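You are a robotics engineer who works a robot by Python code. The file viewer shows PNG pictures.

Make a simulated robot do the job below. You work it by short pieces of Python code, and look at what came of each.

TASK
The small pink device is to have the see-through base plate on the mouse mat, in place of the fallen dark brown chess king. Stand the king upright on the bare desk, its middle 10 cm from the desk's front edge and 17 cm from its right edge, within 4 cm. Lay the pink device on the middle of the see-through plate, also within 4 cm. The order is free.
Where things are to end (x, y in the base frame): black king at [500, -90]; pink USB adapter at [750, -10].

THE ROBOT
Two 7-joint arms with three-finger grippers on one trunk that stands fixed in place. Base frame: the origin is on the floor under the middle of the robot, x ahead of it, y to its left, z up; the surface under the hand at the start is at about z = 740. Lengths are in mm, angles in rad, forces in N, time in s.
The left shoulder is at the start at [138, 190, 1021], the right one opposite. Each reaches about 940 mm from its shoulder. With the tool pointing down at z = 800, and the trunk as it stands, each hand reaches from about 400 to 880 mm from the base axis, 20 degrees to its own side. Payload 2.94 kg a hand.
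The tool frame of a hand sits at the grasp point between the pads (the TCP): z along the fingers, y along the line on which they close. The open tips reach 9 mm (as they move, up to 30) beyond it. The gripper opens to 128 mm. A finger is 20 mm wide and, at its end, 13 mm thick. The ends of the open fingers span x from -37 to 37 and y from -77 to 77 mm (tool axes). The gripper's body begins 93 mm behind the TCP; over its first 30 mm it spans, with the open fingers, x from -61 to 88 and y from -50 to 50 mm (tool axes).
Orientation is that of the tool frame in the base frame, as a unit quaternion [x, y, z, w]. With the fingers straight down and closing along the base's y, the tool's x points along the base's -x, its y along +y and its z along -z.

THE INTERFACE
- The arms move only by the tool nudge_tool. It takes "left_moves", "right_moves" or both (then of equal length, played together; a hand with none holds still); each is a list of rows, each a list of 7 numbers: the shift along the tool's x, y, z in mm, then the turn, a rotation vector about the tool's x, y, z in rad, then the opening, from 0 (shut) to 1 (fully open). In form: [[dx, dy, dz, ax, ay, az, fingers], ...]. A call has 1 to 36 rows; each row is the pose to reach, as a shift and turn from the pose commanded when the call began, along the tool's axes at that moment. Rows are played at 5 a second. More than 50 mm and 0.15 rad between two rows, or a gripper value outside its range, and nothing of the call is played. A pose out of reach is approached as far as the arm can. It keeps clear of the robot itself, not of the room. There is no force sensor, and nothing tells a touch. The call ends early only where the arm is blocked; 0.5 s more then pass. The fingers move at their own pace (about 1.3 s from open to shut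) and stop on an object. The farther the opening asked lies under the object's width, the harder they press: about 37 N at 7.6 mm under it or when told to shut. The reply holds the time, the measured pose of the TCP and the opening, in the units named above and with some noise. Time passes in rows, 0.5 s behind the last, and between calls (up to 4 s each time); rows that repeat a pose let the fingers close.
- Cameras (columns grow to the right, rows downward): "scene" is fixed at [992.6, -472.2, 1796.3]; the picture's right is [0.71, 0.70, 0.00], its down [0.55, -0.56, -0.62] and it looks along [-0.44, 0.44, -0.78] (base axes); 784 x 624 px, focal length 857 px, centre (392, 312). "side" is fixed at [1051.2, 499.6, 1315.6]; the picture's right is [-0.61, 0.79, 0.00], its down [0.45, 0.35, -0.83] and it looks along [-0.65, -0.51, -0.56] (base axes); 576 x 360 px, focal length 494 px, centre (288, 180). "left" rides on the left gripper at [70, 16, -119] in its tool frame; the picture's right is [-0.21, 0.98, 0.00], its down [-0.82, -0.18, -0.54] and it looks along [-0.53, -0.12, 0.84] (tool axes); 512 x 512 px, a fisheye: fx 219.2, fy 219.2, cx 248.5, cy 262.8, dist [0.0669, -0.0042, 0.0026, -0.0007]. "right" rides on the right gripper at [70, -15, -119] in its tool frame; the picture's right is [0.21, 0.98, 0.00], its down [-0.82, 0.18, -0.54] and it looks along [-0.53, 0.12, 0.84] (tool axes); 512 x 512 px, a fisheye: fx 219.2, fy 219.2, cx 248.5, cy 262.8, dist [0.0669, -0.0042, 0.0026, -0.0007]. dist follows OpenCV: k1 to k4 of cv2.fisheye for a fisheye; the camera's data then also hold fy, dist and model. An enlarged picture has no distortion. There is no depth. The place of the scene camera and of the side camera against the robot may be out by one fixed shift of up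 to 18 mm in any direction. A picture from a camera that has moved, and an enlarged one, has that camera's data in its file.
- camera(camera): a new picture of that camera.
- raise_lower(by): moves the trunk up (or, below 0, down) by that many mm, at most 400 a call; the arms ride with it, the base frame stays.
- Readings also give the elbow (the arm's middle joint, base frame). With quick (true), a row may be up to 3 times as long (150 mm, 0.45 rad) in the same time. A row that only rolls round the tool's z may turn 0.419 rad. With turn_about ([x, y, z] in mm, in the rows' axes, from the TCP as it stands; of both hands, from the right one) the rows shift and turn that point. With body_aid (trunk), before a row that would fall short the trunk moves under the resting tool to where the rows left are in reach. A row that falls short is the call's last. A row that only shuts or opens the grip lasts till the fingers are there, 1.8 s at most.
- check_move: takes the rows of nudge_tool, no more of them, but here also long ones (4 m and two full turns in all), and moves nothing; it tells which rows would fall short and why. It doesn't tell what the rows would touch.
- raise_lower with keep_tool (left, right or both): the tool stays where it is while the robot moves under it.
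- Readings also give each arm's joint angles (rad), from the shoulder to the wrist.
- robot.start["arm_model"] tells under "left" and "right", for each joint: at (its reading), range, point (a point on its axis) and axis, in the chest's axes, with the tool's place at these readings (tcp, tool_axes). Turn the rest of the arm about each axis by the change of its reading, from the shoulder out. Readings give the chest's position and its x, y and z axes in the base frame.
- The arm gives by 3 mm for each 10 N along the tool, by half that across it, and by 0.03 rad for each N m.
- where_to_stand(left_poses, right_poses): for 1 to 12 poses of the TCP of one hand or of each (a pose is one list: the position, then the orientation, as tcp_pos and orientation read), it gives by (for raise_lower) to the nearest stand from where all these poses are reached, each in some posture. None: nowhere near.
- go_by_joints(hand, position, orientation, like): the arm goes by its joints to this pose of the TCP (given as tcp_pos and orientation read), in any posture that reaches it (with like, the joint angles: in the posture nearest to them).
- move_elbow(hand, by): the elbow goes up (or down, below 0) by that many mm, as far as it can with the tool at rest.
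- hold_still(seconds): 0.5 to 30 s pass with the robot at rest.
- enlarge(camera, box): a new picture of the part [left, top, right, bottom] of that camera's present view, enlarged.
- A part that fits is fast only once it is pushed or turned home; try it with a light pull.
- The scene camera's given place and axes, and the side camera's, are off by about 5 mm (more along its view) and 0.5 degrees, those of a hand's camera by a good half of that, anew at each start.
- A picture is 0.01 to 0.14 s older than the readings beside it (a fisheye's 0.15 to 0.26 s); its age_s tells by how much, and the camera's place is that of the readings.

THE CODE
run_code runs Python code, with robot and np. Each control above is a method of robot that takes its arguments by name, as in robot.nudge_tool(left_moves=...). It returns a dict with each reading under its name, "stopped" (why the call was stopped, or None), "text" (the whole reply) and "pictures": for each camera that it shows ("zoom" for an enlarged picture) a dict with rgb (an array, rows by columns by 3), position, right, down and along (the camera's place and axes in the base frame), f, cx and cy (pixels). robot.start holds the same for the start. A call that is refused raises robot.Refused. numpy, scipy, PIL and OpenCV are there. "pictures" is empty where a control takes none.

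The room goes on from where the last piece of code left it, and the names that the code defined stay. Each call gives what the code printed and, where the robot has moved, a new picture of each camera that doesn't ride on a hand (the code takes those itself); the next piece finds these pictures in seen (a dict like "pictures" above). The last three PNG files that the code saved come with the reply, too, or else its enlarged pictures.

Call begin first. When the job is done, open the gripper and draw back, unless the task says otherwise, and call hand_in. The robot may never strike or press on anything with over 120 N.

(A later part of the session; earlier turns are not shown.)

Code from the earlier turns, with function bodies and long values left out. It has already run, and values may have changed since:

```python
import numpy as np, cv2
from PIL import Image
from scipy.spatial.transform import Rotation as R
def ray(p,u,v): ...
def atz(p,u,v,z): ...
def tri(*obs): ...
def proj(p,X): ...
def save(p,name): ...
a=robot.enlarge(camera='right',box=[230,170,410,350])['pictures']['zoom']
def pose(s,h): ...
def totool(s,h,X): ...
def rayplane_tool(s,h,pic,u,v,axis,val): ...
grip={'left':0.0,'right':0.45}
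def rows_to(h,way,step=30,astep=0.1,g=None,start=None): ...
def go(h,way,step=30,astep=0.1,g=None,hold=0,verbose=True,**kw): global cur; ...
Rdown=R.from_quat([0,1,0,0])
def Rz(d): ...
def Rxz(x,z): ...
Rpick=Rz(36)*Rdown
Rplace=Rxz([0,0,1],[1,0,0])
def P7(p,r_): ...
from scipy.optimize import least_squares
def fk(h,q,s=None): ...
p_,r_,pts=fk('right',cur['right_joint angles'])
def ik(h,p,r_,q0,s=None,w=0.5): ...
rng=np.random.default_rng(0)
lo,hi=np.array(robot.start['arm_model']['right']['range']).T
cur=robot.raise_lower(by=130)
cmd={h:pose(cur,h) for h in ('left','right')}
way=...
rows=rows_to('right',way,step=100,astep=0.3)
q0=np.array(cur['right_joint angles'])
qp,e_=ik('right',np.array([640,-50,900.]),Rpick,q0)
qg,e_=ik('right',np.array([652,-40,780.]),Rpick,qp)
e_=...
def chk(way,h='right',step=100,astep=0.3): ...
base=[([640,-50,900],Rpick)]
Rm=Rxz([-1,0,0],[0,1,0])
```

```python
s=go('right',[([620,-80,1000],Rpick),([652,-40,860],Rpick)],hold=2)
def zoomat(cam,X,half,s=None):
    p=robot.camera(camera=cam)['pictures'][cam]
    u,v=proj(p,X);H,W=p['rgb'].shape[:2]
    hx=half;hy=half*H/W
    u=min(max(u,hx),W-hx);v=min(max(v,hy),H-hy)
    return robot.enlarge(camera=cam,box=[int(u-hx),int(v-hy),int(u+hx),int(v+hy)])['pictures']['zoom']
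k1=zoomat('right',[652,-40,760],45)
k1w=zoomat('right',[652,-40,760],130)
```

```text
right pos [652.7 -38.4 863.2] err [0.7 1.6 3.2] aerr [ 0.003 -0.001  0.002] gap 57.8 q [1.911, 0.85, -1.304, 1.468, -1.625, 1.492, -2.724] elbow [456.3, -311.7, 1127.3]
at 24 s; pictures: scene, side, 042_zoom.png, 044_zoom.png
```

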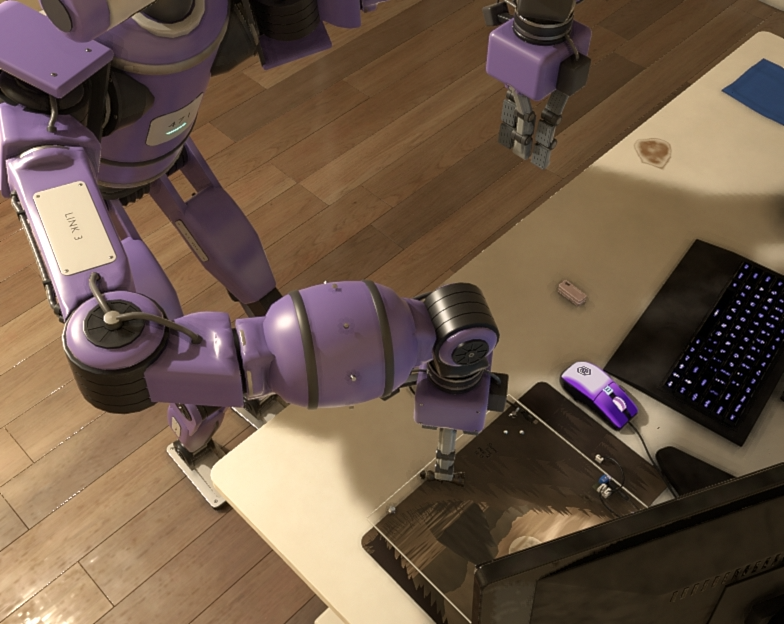

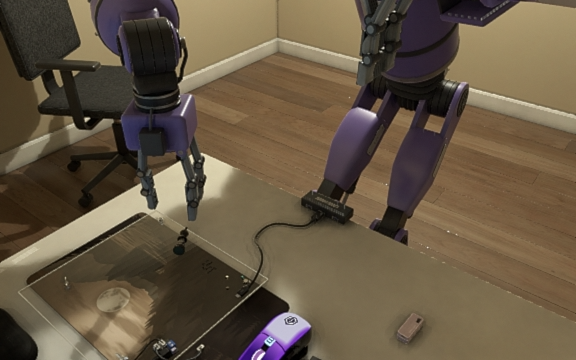

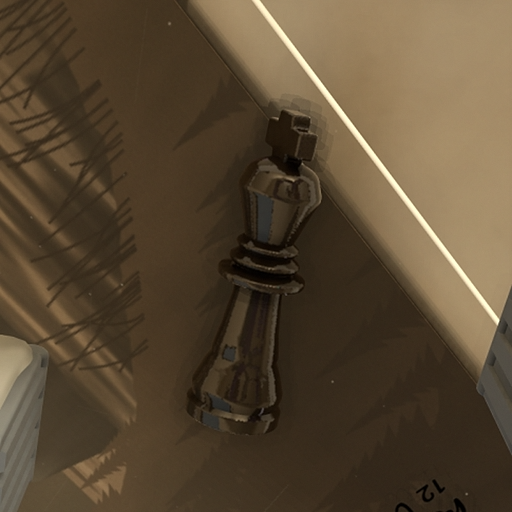

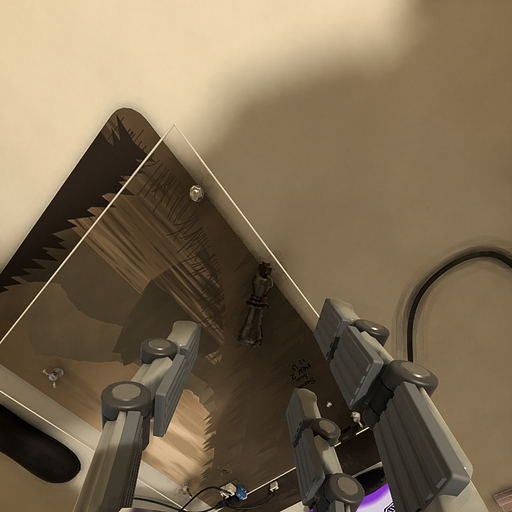

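```python
def resync(h,s=None):
    s=s or robot.hold_still(seconds=0.5)
    cmd[h]=pose(s,h);return s
resync('right')
s=go('right',[([652+48,-40+35,850],Rpick)],hold=3,g=0.8)
k2=zoomat('right',[652,-40,760],45)
s=go('right',[([652+50,-40-35,850],Rpick)],hold=3)
k3=zoomat('right',[652,-40,760],45)
k3w=zoomat('right',[652,-40,760],130)
```

```text
right pos [700.4  -5.5 850.1] err [ 0.4 -0.5  0.1] aerr [ 0.001 -0.002 -0.006] gap 102.2 q [1.941, 0.681, -1.314, 1.169, -1.632, 1.485, -2.861] elbow [470.1, -255.5, 1115.9]
right pos [703.1 -75.5 849.2] err [ 1.1 -0.5 -0.8] aerr [ 0.001 -0.002 -0.006] gap 102.2 q [1.899, 0.826, -1.302, 1.255, -1.623, 1.475, -2.925] elbow [457.8, -305.0, 1121.2]
at 30 s; pictures: scene, side, 049_zoom.png, 052_zoom.png, 054_zoom.png
```

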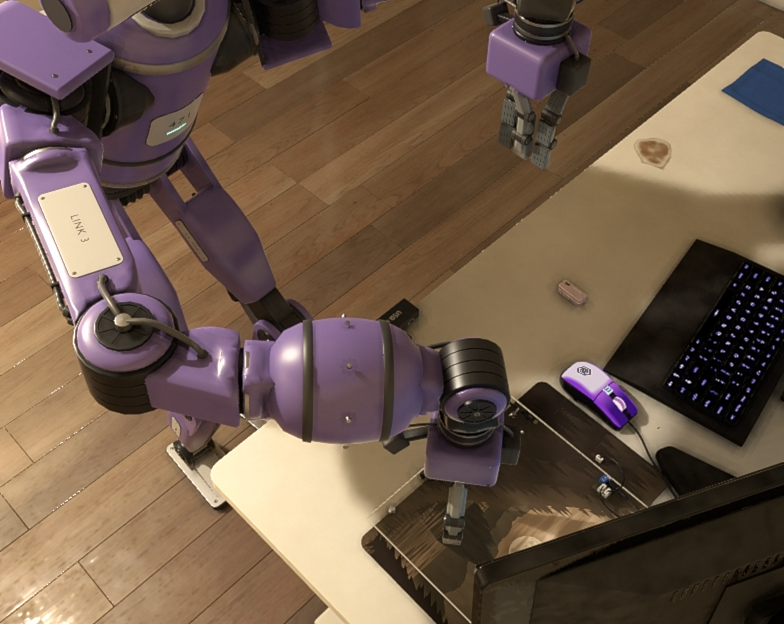

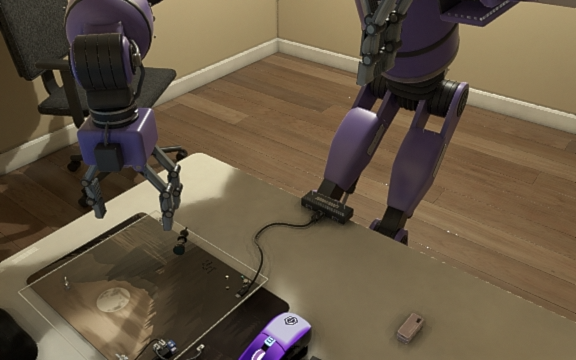

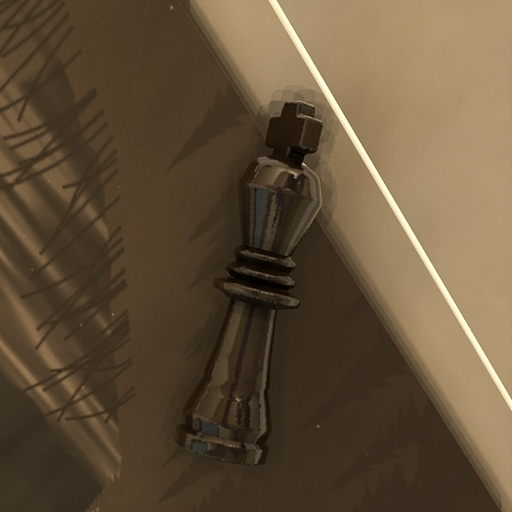

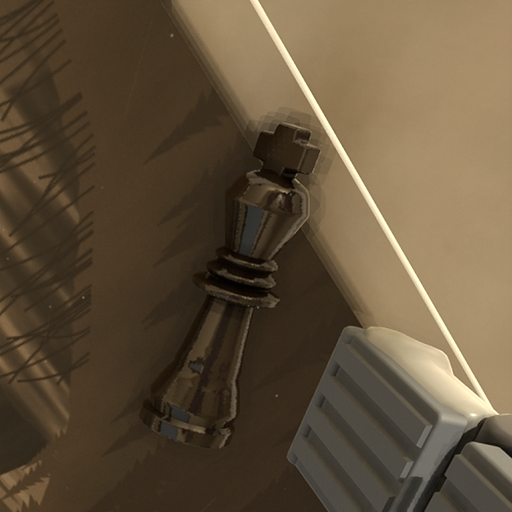

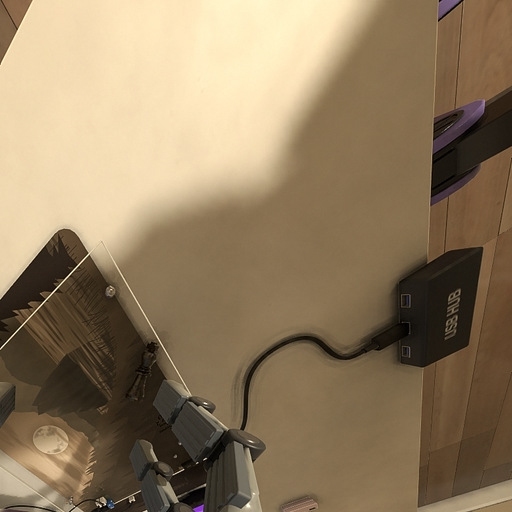

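```python
for n,u1,u2,u3 in [('collar',(261,279),(257,293),(235,290)),('crown',(282,188),(279,188),(267,200)),('base',(232,412),(221,447),(185,425)),('crosstop',(296,118),(300,104),(293,128)),('speck',(169,23),(171,7),(171,35)),('speck2',(332,381),(318,426),(277,396))]:
    print(n,tri((k1,*u1),(k2,*u2),(k3,*u3)))
print('corner',tri((k1w,174,124),(k3w,102,241),(a,140,123)))
# plate edge: intersect at heights
for z in (748,751,754):
    out=[]
    for pic,pts in [(k1,[(256,0),(500,343)]),(k2,[(272,0),(512,403)]),(k3,[(255,0),(490,408)])]:
        A_,B_=[atz(pic,*uv,z) for uv in pts];out.append(round(np.interp(-40,[A_[1],B_[1]],[A_[0],B_[0]]),2))
    print(z,out)
print(k1['f'],k1['position'],k2['f'],k2['position'],k3['position'])
```

```text
collar (array([652.2, -38.5, 760. ]), [0.1, 0.9, 0.8])
crown (array([638.2, -48.7, 758.3]), [0.3, 0.7, 1.0])
base (array([675.4, -21.5, 760.9]), [0.3, 0.8, 1.0])
crosstop (array([627.9, -56.3, 757.8]), [0.1, 0.9, 0.9])
speck (array([635.5, -82.4, 749.9]), [0.4, 0.7, 0.9])
speck2 (array([657.7,  -9.3, 751.3]), [0.4, 0.6, 0.8])
corner (array([ 618.9, -149.6,  746.6]), [1.0, 1.0, 0.3])
748 [np.float64(623.16), np.float64(621.29), np.float64(622.65)]
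751 [np.float64(622.97), np.float64(621.74), np.float64(623.15)]
754 [np.float64(622.78), np.float64(622.18), np.float64(623.64)]
1145.1 [605.3 -92.8 981. ] 945.2 [653.6 -59.3 968.1] [ 656.5 -127.8  967.4]
at 30 s; pictures: none, as the robot has not moved
```

```python
def ortho(pic,O,ex,ey,xr,yr,sc=10):
    xs=np.arange(xr[0],xr[1],1/sc);ys=np.arange(yr[0],yr[1],1/sc)
    X,Y=np.meshgrid(xs,ys)
    Pt=np.array(O)[None,None]+X[...,None]*np.array(ex)+Y[...,None]*np.array(ey)-np.array(pic['position'])
    cx=Pt@np.array(pic['right']);cy=Pt@np.array(pic['down']);cz=Pt@np.array(pic['along'])
    u=(pic['cx']+pic['f']*cx/cz).astype(np.float32);v=(pic['cy']+pic['f']*cy/cz).astype(np.float32)
    im=cv2.remap(np.array(pic['rgb']).astype(np.uint8),u,v,cv2.INTER_CUBIC)
    im=(255*(im/255.)**0.6).astype(np.uint8)
    for x in range(int(np.ceil(xr[0]/5))*5,int(xr[1]),5):
        px=int((x-xr[0])*sc);cv2.line(im,(px,0),(px,12 if x%10 else 22),(255,255,0),1)
        if x%10==0: cv2.putText(im,str(x),(px+2,34),0,0.4,(255,255,0),1)
    for y in range(int(np.ceil(yr[0]/5))*5,int(yr[1]),5):
        py=int((y-yr[0])*sc);cv2.line(im,(0,py),(12 if y%10 else 22,py),(255,255,0),1)
        if y%10==0: cv2.putText(im,str(y),(24,py+4),0,0.4,(255,255,0),1)
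    return im
KB=np.array([677,-20.3,761]);KT=np.array([627.9,-56.3,757.8]);kd=(KT-KB)/np.linalg.norm(KT-KB)
kn=np.cross([0,0,1],kd);kn/=np.linalg.norm(kn)
Image.fromarray(np.vstack([ortho(p,KB,kd,kn,(-10,75),(-15,15)) for p in (k1,k2,k3)])).save('o.png')
```

```text
at 30 s; pictures: o.png
```

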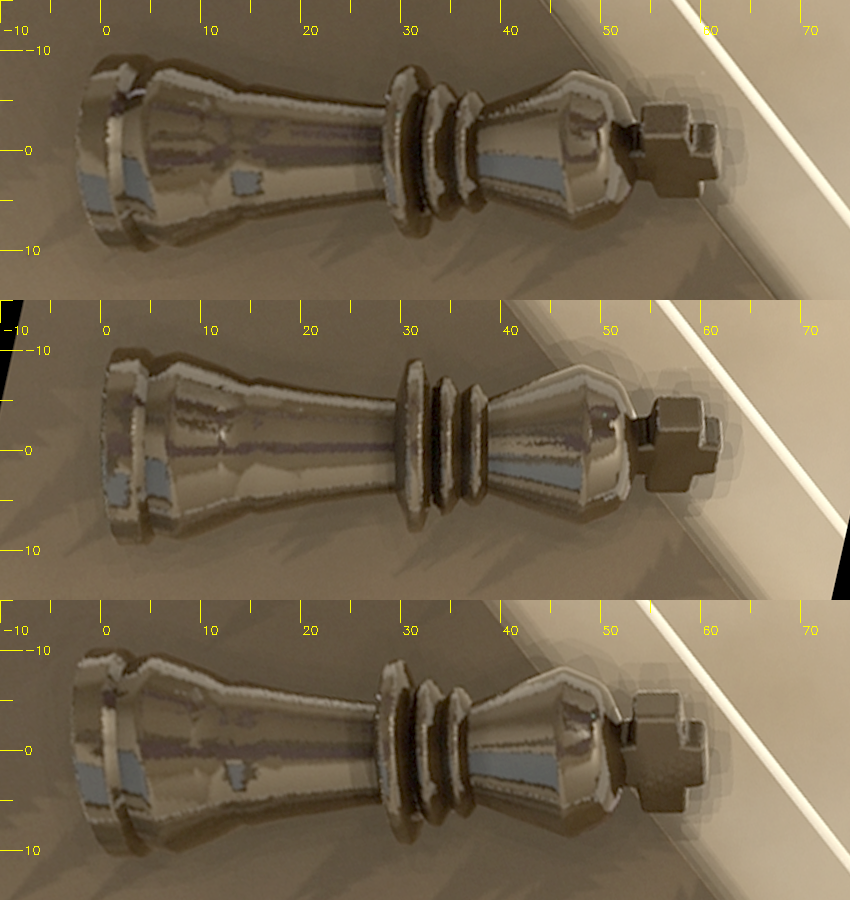

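```python
al=np.radians(2.5)
Rg=Rz(41.2)*Rdown*R.from_rotvec([0,-al,0])
print(Rg.as_matrix().round(3))
Kc=KB+kd*38.5
ty=Rg.apply([0,1,0]);tz=Rg.apply([0,0,1]);tx=Rg.apply([1,0,0])
G=Kc+ty*(2.3-1.4)-tz*21
print(G)
s=go('right',[(G+[0,0,60],Rg)],g=0.27,hold=2)
s=go('right',[(G+[0,0,20],Rg)],step=15,hold=3)
m1=zoomat('right',Kc,55)
m2=zoomat('scene',Kc+[0,0,10],45)
m3=zoomat('side',Kc+[0,0,10],45)
```

```text
[[-0.752 -0.659  0.033]
 [-0.658  0.752  0.029]
 [-0.044 -0.    -0.999]]
[644.71215644 -42.95957173 779.95926768]
right pos [644.8 -44.7 840.1] err [ 0.1 -1.7  0.1] aerr [-0.003 -0.005  0.002] gap 34.3 q [1.857, 0.887, -1.302, 1.541, -1.672, 1.422, -2.787] elbow [449.7, -330.3, 1113.3]
right pos [644.  -45.4 798.7] err [-0.7 -2.4 -1.3] aerr [-0.002 -0.002  0.002] gap 34.2 q [1.806, 0.859, -1.325, 1.508, -1.716, 1.368, -2.798] elbow [449.0, -325.2, 1094.8]
at 35 s; pictures: scene, side, 059_zoom.png, 061_zoom.png, 063_zoom.png
```

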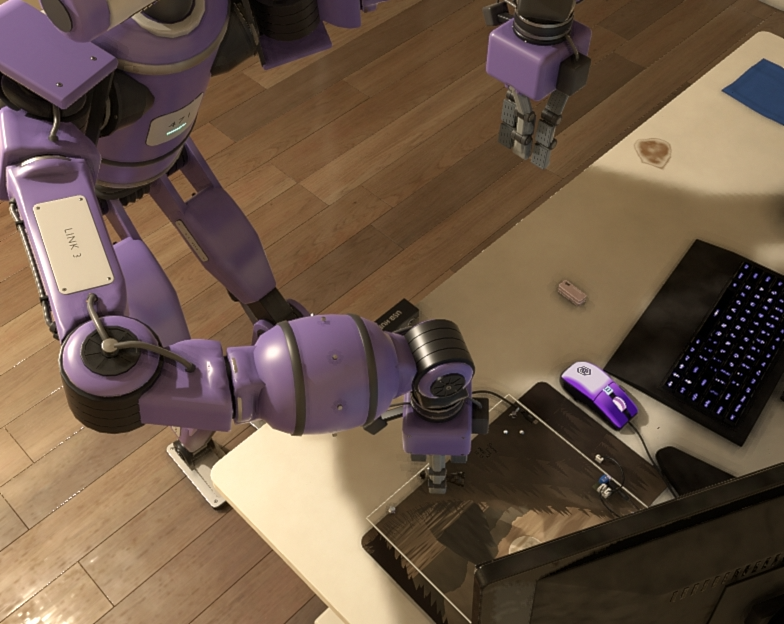

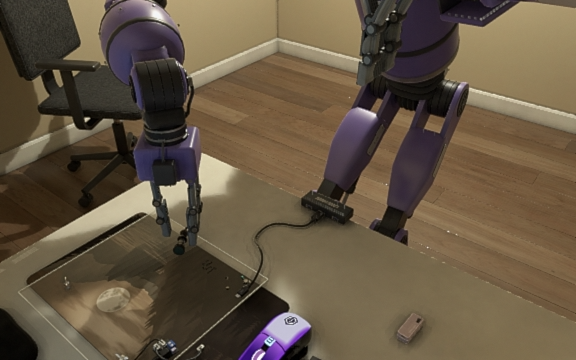

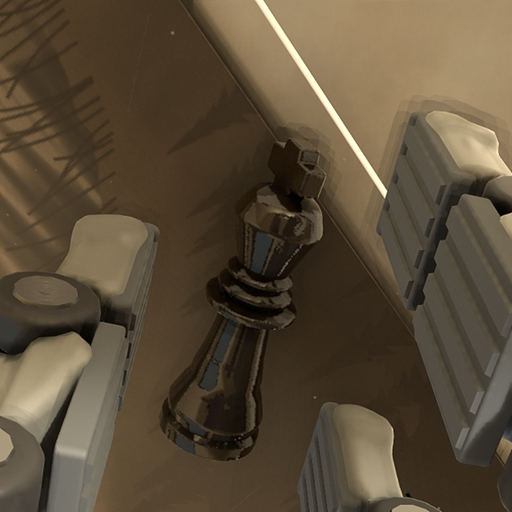

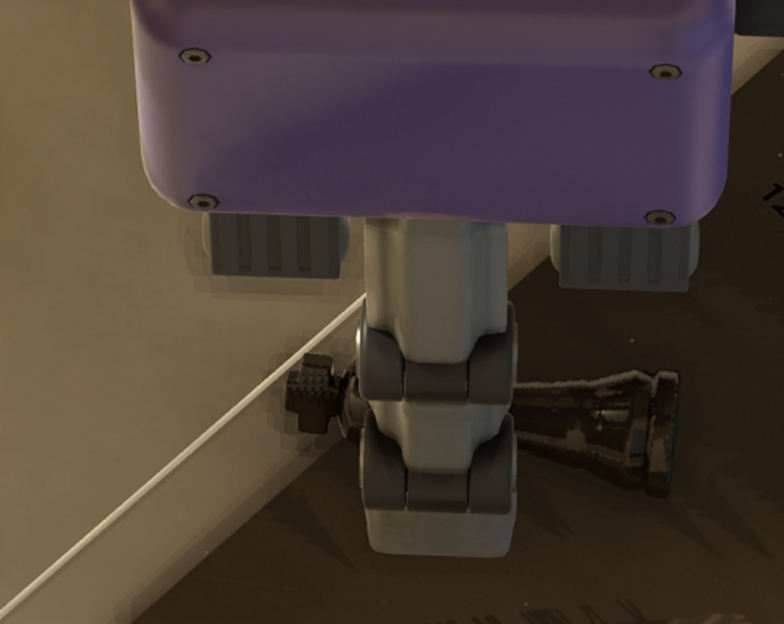

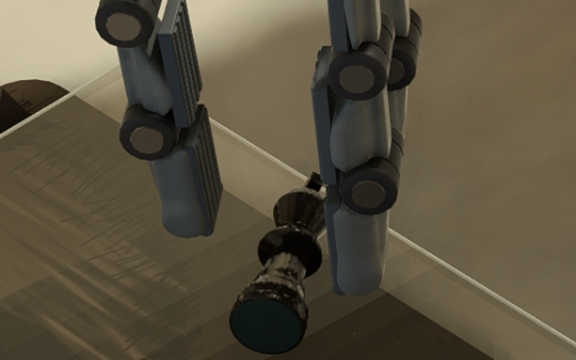

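```python
s=robot.hold_still(seconds=0.5);cur=s
print(s['right_tcp_pos'])
F=tri((m2,688,291),(m3,333,292));print('finger outer corner',F,totool(s,'right',F[0]))
B=tri((m2,675,433),(m3,268,322));print('base',B,totool(s,'right',B[0]))
T=tri((m2,288,392),(m3,314,178));print('top',T,totool(s,'right',T[0]))
zt=totool(s,'right',F[0])[2]
print([rayplane_tool(s,'right',m2,u,v,2,zt) for u,v in [(211,274),(340,278),(560,287),(688,291)]])
print([rayplane_tool(s,'right',m3,u,v,2,zt) for u,v in [(333,292),(213,233),(222,190)]])
print('hand cam king',totool(s,'right',KB),totool(s,'right',KT))
print('hand cam now', [totool(s,'right',atz(m1,u,v,z)) for u,v,z in [(209,425,761),(251,301,760),(309,158,757.8)]])
for zt_ in (24,27,30): print(zt_,[rayplane_tool(s,'right',m1,u,v,2,zt_) for u,v in [(411,117),(378,232),(159,228),(323,405),(298,482)]])
```

```text
[643.9, -45.5, 798.6]
finger outer corner (array([670.2,  -5.4, 765.4]), [3.4, 3.4]) [-44.6  12.8  35.3]
base (array([681.2, -20.2, 754.5]), [3.8, 3.8]) [-42.7  -5.6  46.1]
top (array([633. , -56. , 752.5]), [4.1, 4.1]) [17.2 -0.8 45.4]
[array([27.6,  9.7, 35.3]), array([ 7.6,  9.8, 35.3]), array([-26.5,   9.4,  35.3]), array([-46.2,   9.5,  35.3])]
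[array([-41.2,  15.1,  35.3]), array([-14.5, -19.4,  35.3]), array([  4.2, -19.6,  35.3])]
hand cam king [-39.7  -2.9  39.4] [21.   2.3 39.9]
hand cam now [array([-36.8,  -2.1,  39.3]), array([-8.1,  0.3, 39. ]), array([19.8,  4.3, 39.9])]
24 [array([33.9, 15.7, 24. ]), array([15.4, 16. , 24. ]), array([  8.6, -18.2,  24. ]), array([-18.1,  15.6,  24. ]), array([-35.7,  15.3,  24. ])]
27 [array([33.2, 16.3, 27. ]), array([14.3, 16.6, 27. ]), array([  7.3, -18.2,  27. ]), array([-19.9,  16.2,  27. ]), array([-37.9,  15.9,  27. ])]
30 [array([32.5, 17. , 30. ]), array([13.2, 17.3, 30. ]), array([  6.1, -18.3,  30. ]), array([-21.7,  16.9,  30. ]), array([-40. ,  16.6,  30. ])]
at 38 s; pictures: scene, side
```

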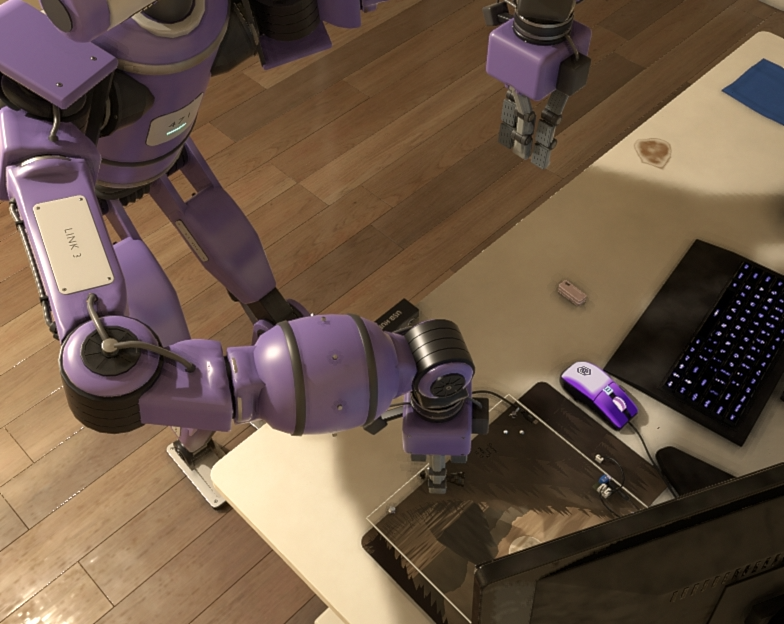

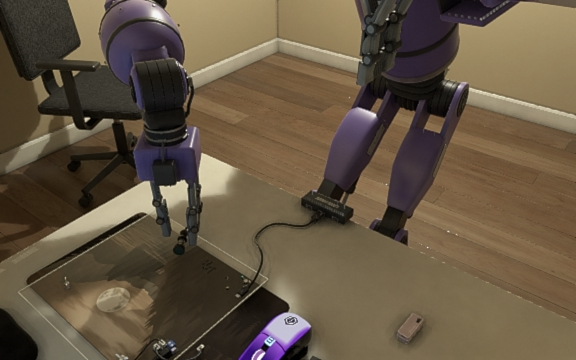

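```python
def rel(h,dt=(0,0,0),db=(0,0,0),rv=(0,0,0),g=None,n=1,hold=1,verbose=True):
    global cur
    p0,r0=pose(cur,h)
    d=np.array(dt,float)+r0.inv().apply(db)
    if g is not None: grip[h]=g
    rows=[[float(x) for x in list(d*i/n)+list(np.array(rv,float)*i/n)+[grip[h]]] for i in range(1,n+1)]
    rows+=[rows[-1]]*hold
    s=robot.nudge_tool(**{h+'_moves':rows});cur=s
    p,r_=pose(s,h);cmd[h]=(p,r_)
    if verbose: print(p,'moved',(p-p0).round(1),'asked',r0.apply(d).round(1),'rot',(r0.inv()*r_).as_rotvec().round(4),'gap',s[h+'_finger_gap'],s['stopped'])
    return s
rel('right',dt=(2.7,0.4,0),g=0.22,hold=2)
rel('right',dt=(0,0,12),n=3,hold=2)
for i in range(3): rel('right',dt=(0,0,1),hold=2)
m1=zoomat('right',Kc,55)
m2=zoomat('scene',Kc+[0,0,10],45)
m3=zoomat('side',Kc+[0,0,10],45)
```

```text
[641.4 -47.2 799.8] moved [-2.5 -1.7  1.2] asked [-2.3 -1.5 -0.1] rot [ 0.0007 -0.0019 -0.    ] gap 27.8 None
[642.3 -44.9 787.7] moved [  0.9   2.3 -12.1] asked [  0.4   0.4 -12. ] rot [0. 0. 0.] gap 27.8 None
[643.7 -45.3 786. ] moved [ 1.4 -0.4 -1.7] asked [ 0.  0. -1.] rot [0. 0. 0.] gap 27.8 None
[642.4 -45.9 784.4] moved [-1.3 -0.6 -1.6] asked [ 0.  0. -1.] rot [0. 0. 0.] gap 27.8 None
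[642.  -46.  782.9] moved [-0.4 -0.1 -1.5] asked [ 0.  0. -1.] rot [0. 0. 0.] gap 27.8 None
at 45 s; pictures: scene, side, 073_zoom.png, 075_zoom.png, 077_zoom.png
```

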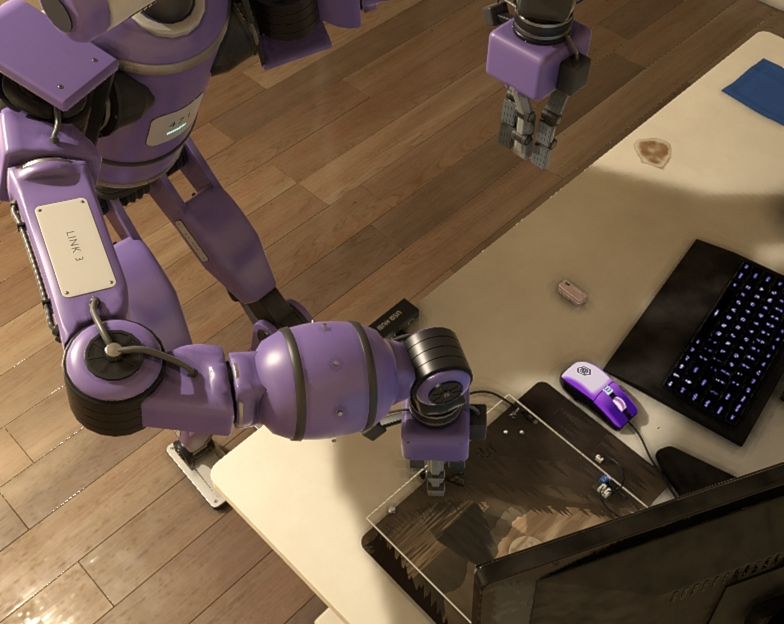

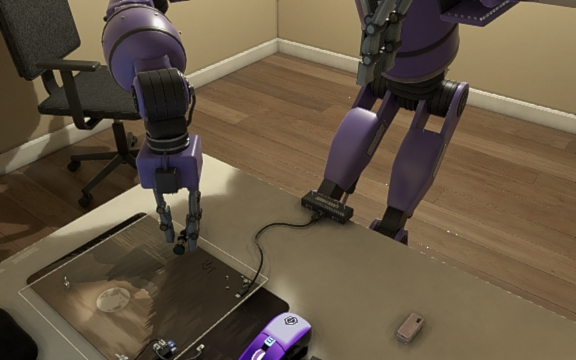

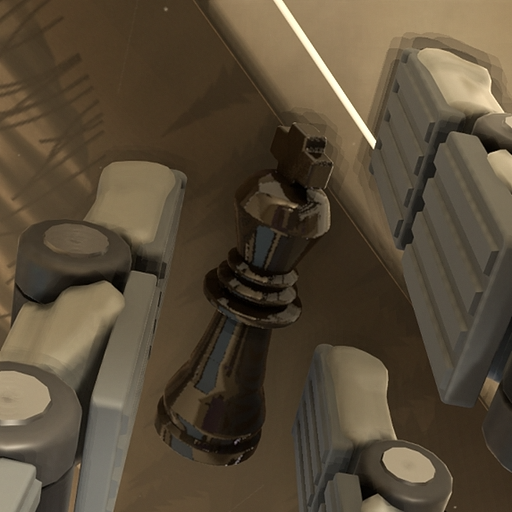

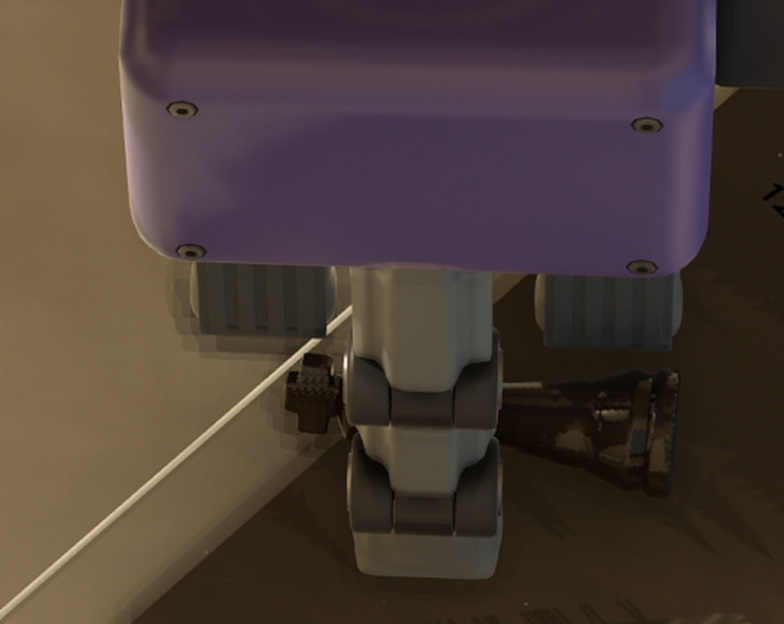

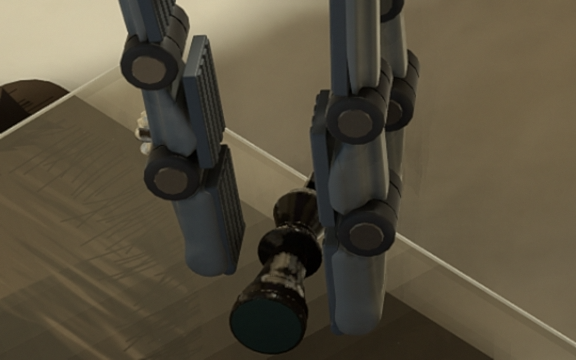

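```python
s=cur
F=tri((m2,671,351),(m3,330,332));Ft=totool(s,'right',F[0]);print('finger outer corner',F,Ft)
off=np.array([-37,13.9,0])-Ft
print('base',totool(s,'right',B[0])+off,'top',totool(s,'right',T[0])+off)
print('hand cam now', [totool(s,'right',atz(m1,u,v,z)) for u,v,z in [(208,428,761),(252,298,760),(317,145,757.8)]])
print([rayplane_tool(s,'right',m1,u,v,2,28) for u,v in [(402,52),(370,172),(186,176),(317,347),(292,425)]])
```

```text
finger outer corner (array([670.6,  -8.4, 750.3]), [3.3, 3.3]) [-44.7   9.5  34.8]
base [-37.4  -2.   -4.2] top [22.5  2.7 -5.1]
hand cam now [array([-38.3,  -2.9,  23.7]), array([-9.5, -0.6, 23.4]), array([18.7,  3.7, 24.2])]
[array([34.2, 13.1, 28. ]), array([14.8, 13.6, 28. ]), array([  7.7, -15.2,  28. ]), array([-19.4,  13.3,  28. ]), array([-37.4,  12.9,  28. ])]
at 45 s; pictures: none, as the robot has not moved
```

```python
rel('right',dt=(0.4,0,1.2),g=21/128,hold=2)
rel('right',dt=(0,0,0.5),g=17/128,hold=2)
rel('right',g=13/128,hold=3)
m1=zoomat('right',Kc,55)
m2=zoomat('scene',Kc+[0,0,10],45)
m3=zoomat('side',Kc+[0,0,10],45)
```

```text
[641.7 -47.7 782.5] moved [-0.3 -1.7 -0.4] asked [-0.3 -0.2 -1.2] rot [0. 0. 0.] gap 21.3 None
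[640.7 -45.9 782.2] moved [-1.   1.8 -0.3] asked [ 0.   0.  -0.5] rot [0. 0. 0.] gap 17.1 None
[640.6 -45.8 782.2] moved [-0.1  0.1  0. ] asked [0. 0. 0.] rot [0. 0. 0.] gap 15.7 None
at 50 s; pictures: scene, side, 083_zoom.png, 085_zoom.png, 087_zoom.png
```

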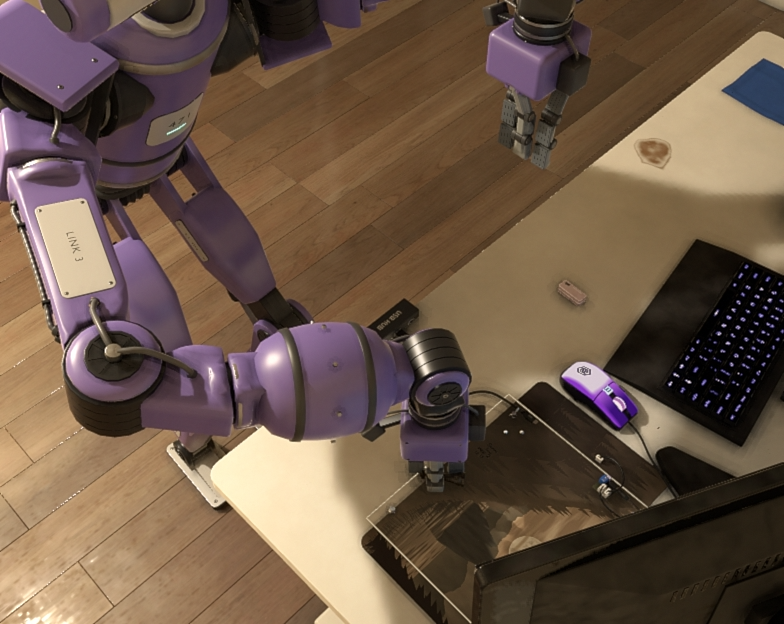

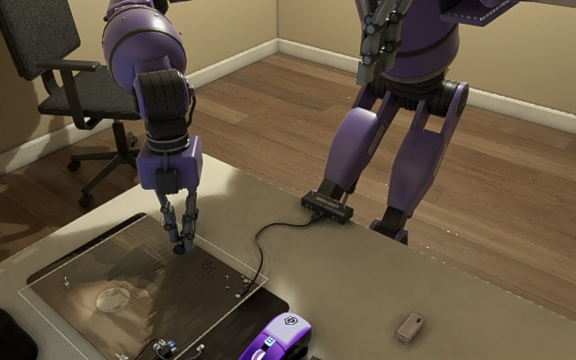

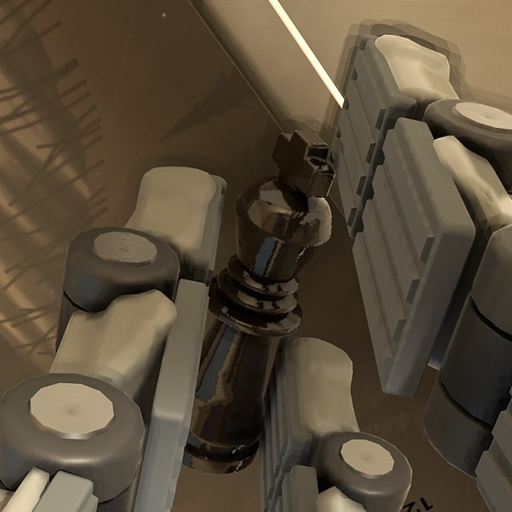

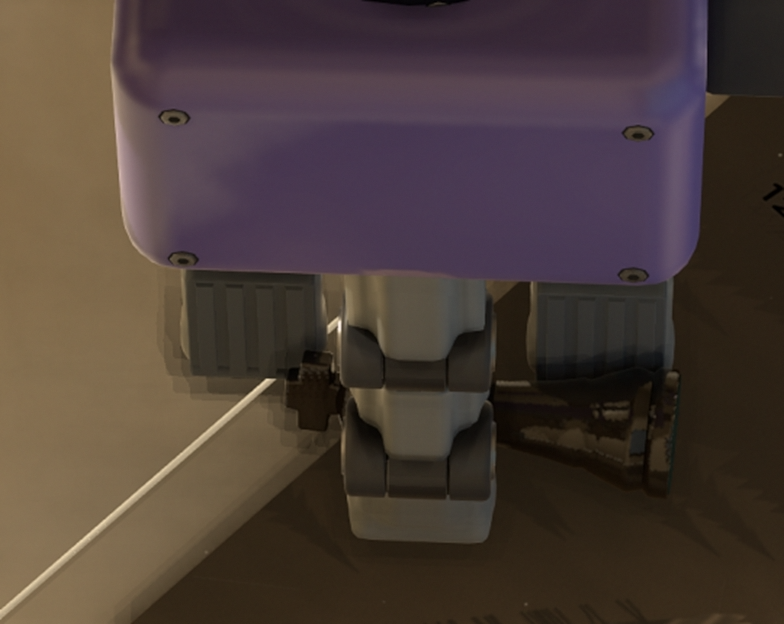

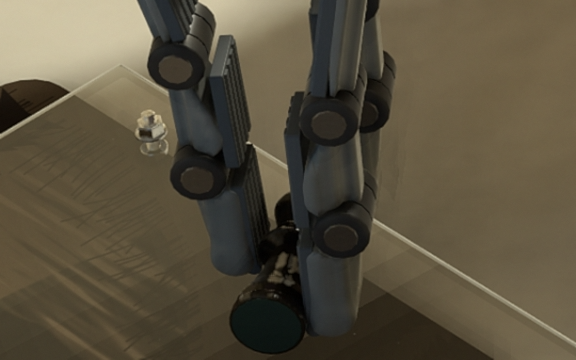

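```python
rel('right',db=(0,0,25),n=5,hold=2)
m1=zoomat('right',Kc+[0,0,25],55)
m2=zoomat('scene',Kc+[0,0,35],45)
m3=zoomat('side',Kc+[0,0,35],45)
```

```text
[642.3 -45.4 807. ] moved [ 1.7  0.4 24.8] asked [ 0. -0. 25.] rot [0. 0. 0.] gap 15.7 None
at 55 s; pictures: scene, side, 091_zoom.png, 093_zoom.png, 095_zoom.png
```

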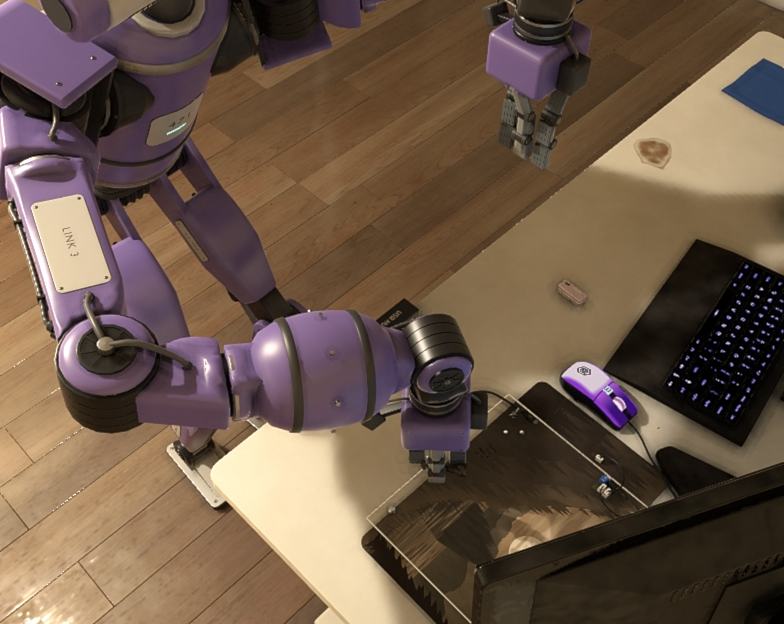

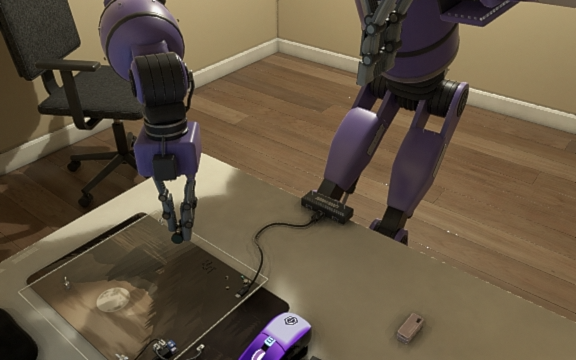

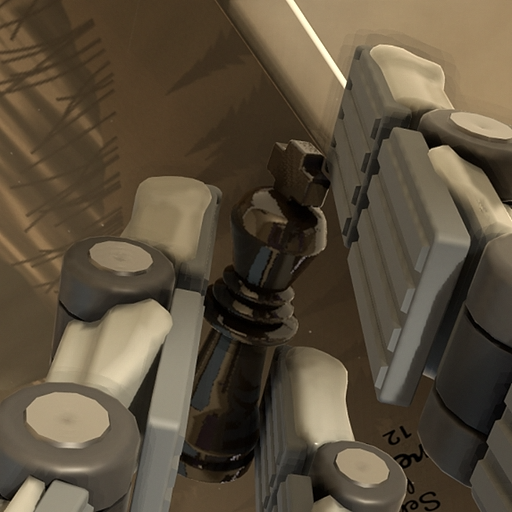

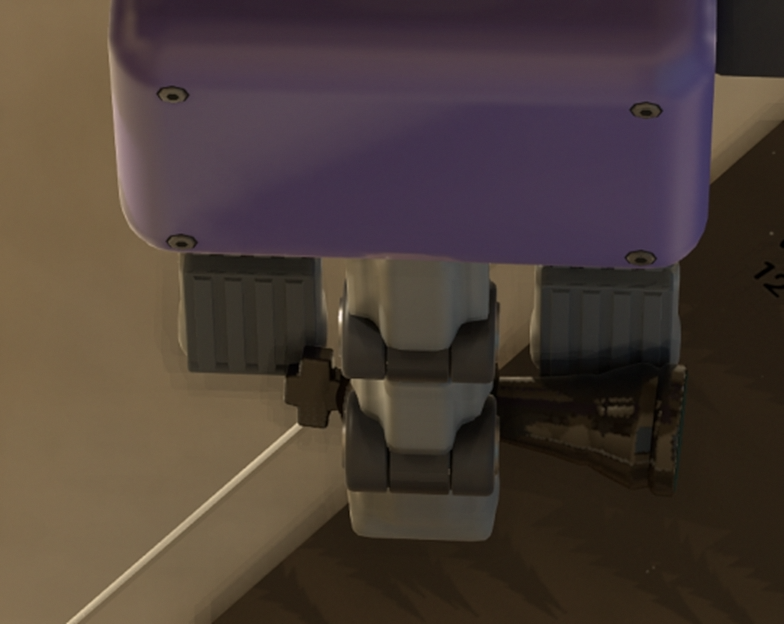

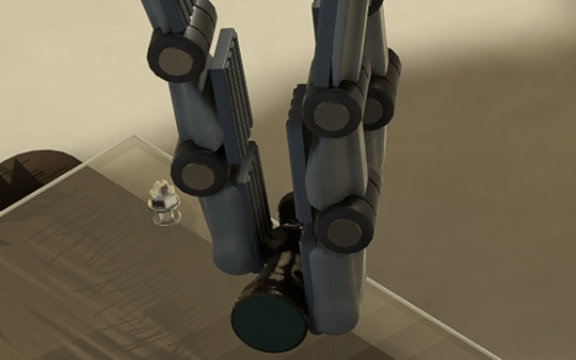

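```python
kt=pose(cur,'right')[1].inv().apply(kd);print('king axis in tool',kt)
s=go('right',[([630,-45,920],cmd['right'][1])],step=20,hold=1)
resync('right')
Ry=Rxz([0,0,1],[0,1,0])
chk([([520,0,920],Rm),([500,0,920],Ry),([476,-90,860],Rplace),([476,-90,780],Rplace)])
s=go('right',[([520,0,920],Rm),([500,0,920],Ry)],astep=0.11,hold=1)
```

```text
king axis in tool [0.99639921 0.08462148 0.00527418]
right pos [632.  -47.1 919.1] err [ 2.  -2.1 -0.9] aerr [0. 0. 0.] gap 15.7 q [1.955, 0.948, -1.253, 1.621, -1.58, 1.529, -2.749] elbow [443.8, -337.9, 1157.8]
19 right hand would fall short: row 16, 17, 18, 19 (row 16: joint 3, 6 at its end (1 is at the shoulder); short by 4.0 mm and 0.855 rad; another posture of the arm reaches the last pose; with body_aid the robot looks for a place from which the rows are in reach)
right pos [498.5   1.2 921.5] err [-1.5  1.2  1.5] aerr [ 0.006 -0.006  0.008] gap 13.1 q [0.892, 1.059, -0.599, 1.911, -0.536, 0.735, -1.609] elbow [255.0, -467.3, 947.6]
at 66 s; pictures: scene, side
```

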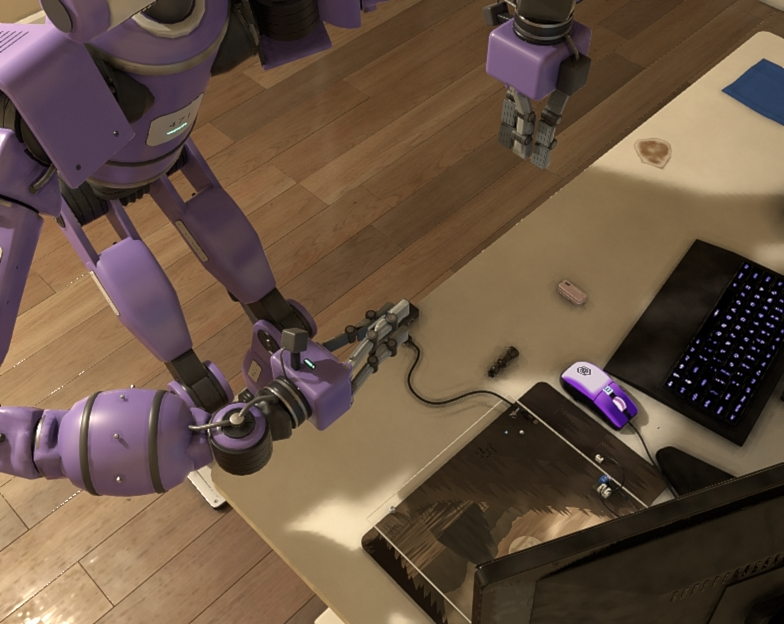

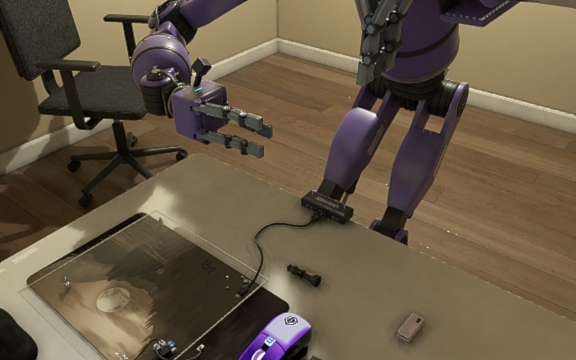

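```python
cur=robot.hold_still(seconds=2)
X=tri((seen['scene'],503,361),(seen['side'],304,276));print(X)
n1=zoomat('scene',X[0],45)
n2=zoomat('side',X[0],45)
n3=zoomat('scene',X[0],170)
```

```text
(array([590. , 172.3, 742.2]), [2.2, 2.2])
at 71 s; pictures: scene, side, 104_zoom.png, 106_zoom.png, 108_zoom.png
```

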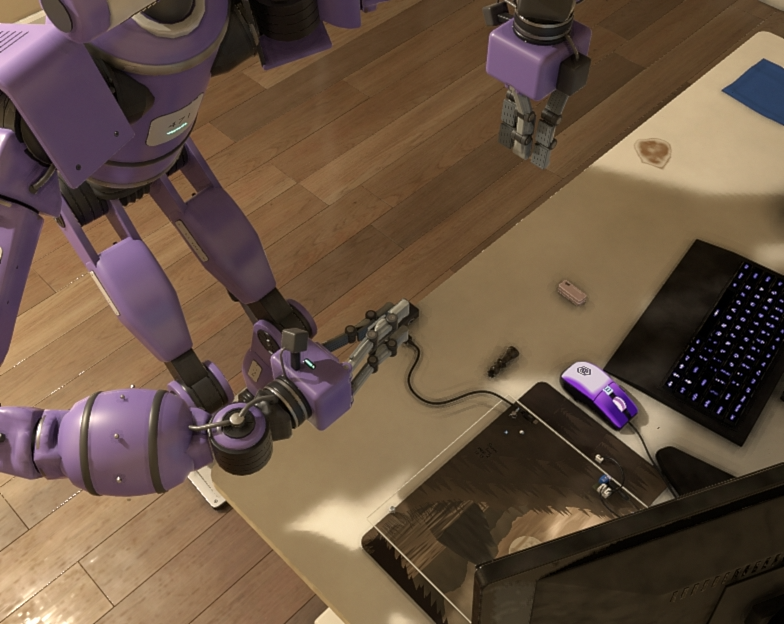

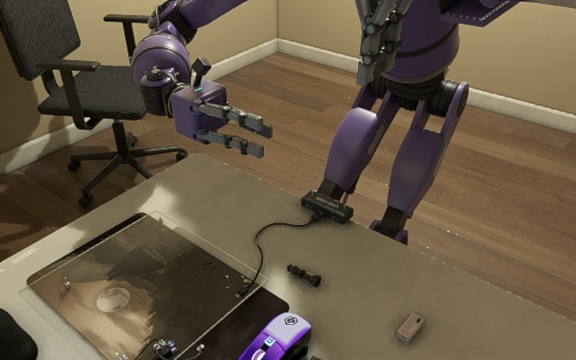

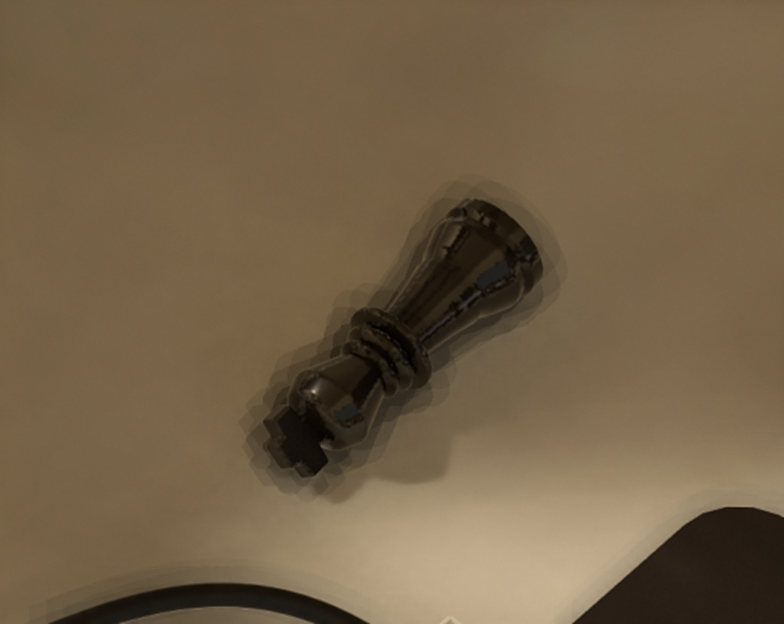

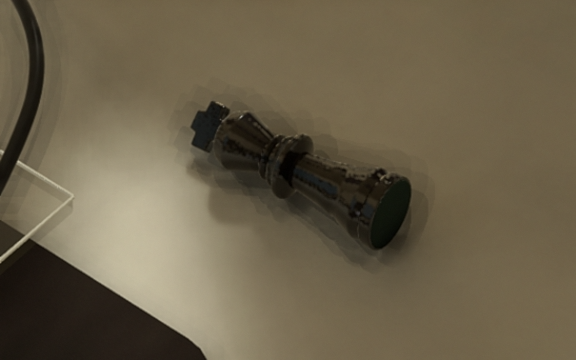

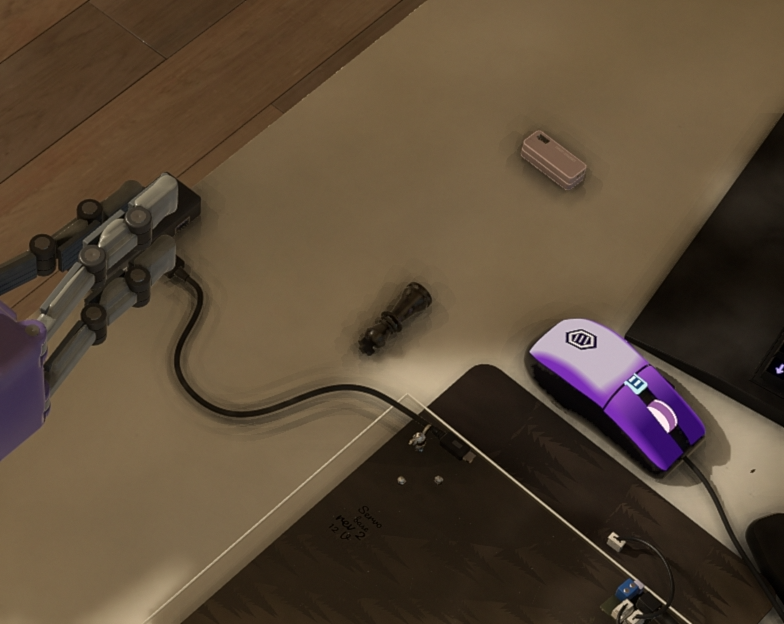

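```python
resync('right')
def Rlev(psi,beta=0,roll=0):
    return Rz(psi)*R.from_euler('y',beta,degrees=True)*Rplace*R.from_euler('z',roll,degrees=True)
for psi in (0,15):
  for mid in [([500,-45,900],Rlev(45,0)),([500,-45,860],Rlev(45,25)),([500,-45,930],Rlev(45,-25)),([500,-45,860],Rlev(45,0))]:
    print(psi,mid[0],end=' ')
    chk([mid,([476,-90,840],Rlev(psi)),([476,-90,780],Rlev(psi))],step=40,astep=0.14)
```

```text
0 [500, -45, 900] 14 every row is in reach
0 [500, -45, 860] 16 every row is in reach
0 [500, -45, 930] 16 every row is in reach
0 [500, -45, 860] 14 every row is in reach
15 [500, -45, 900] 12 every row is in reach
15 [500, -45, 860] 14 every row is in reach
15 [500, -45, 930] 14 every row is in reach
15 [500, -45, 860] 12 every row is in reach
at 74 s; pictures: scene, side
```

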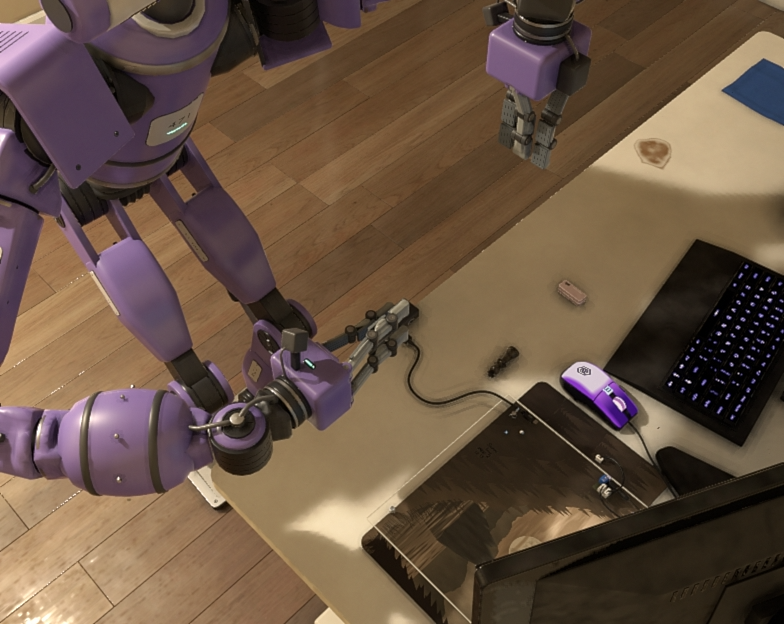

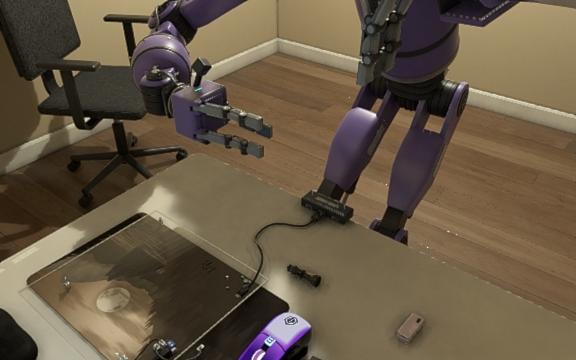

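```python
s=go('right',[([500,-45,900],Rlev(45,0))],astep=0.08,hold=1,g=17.5/128)
s=go('right',[([474,-90,850],Rlev(5))],astep=0.08,hold=1)
s=go('right',[([474,-90,810],Rlev(5))],step=15,hold=2)
m2=zoomat('scene',[420,-90,780],110)
m3=zoomat('side',[420,-90,780],80)
m1=robot.camera(camera='right')['pictures']['right'];save(m1,'r.png')
save(m2,'m2.png');save(m3,'m3.png')
```

```text
right pos [499.7 -45.8 900.6] err [-0.3 -0.8  0.6] aerr [-0.005 -0.001 -0.003] gap 17.1 q [0.454, 0.998, -0.496, 2.325, -0.665, -0.218, -1.765] elbow [130.6, -483.4, 911.9]
right pos [474.1 -90.7 850.8] err [ 0.1 -0.7  0.8] aerr [-0.002 -0.001  0.   ] gap 17.1 q [0.162, 0.421, -0.539, 2.328, -1.189, -0.67, -1.913] elbow [-17.9, -332.0, 810.6]
right pos [473.2 -89.7 809.2] err [-0.8  0.3 -0.8] aerr [-0.002 -0.001  0.   ] gap 17.1 q [0.14, 0.389, -0.531, 2.21, -1.36, -0.607, -1.733] elbow [-25.7, -318.8, 810.9]
at 83 s; pictures: scene, side, r.png, m2.png, m3.png
```

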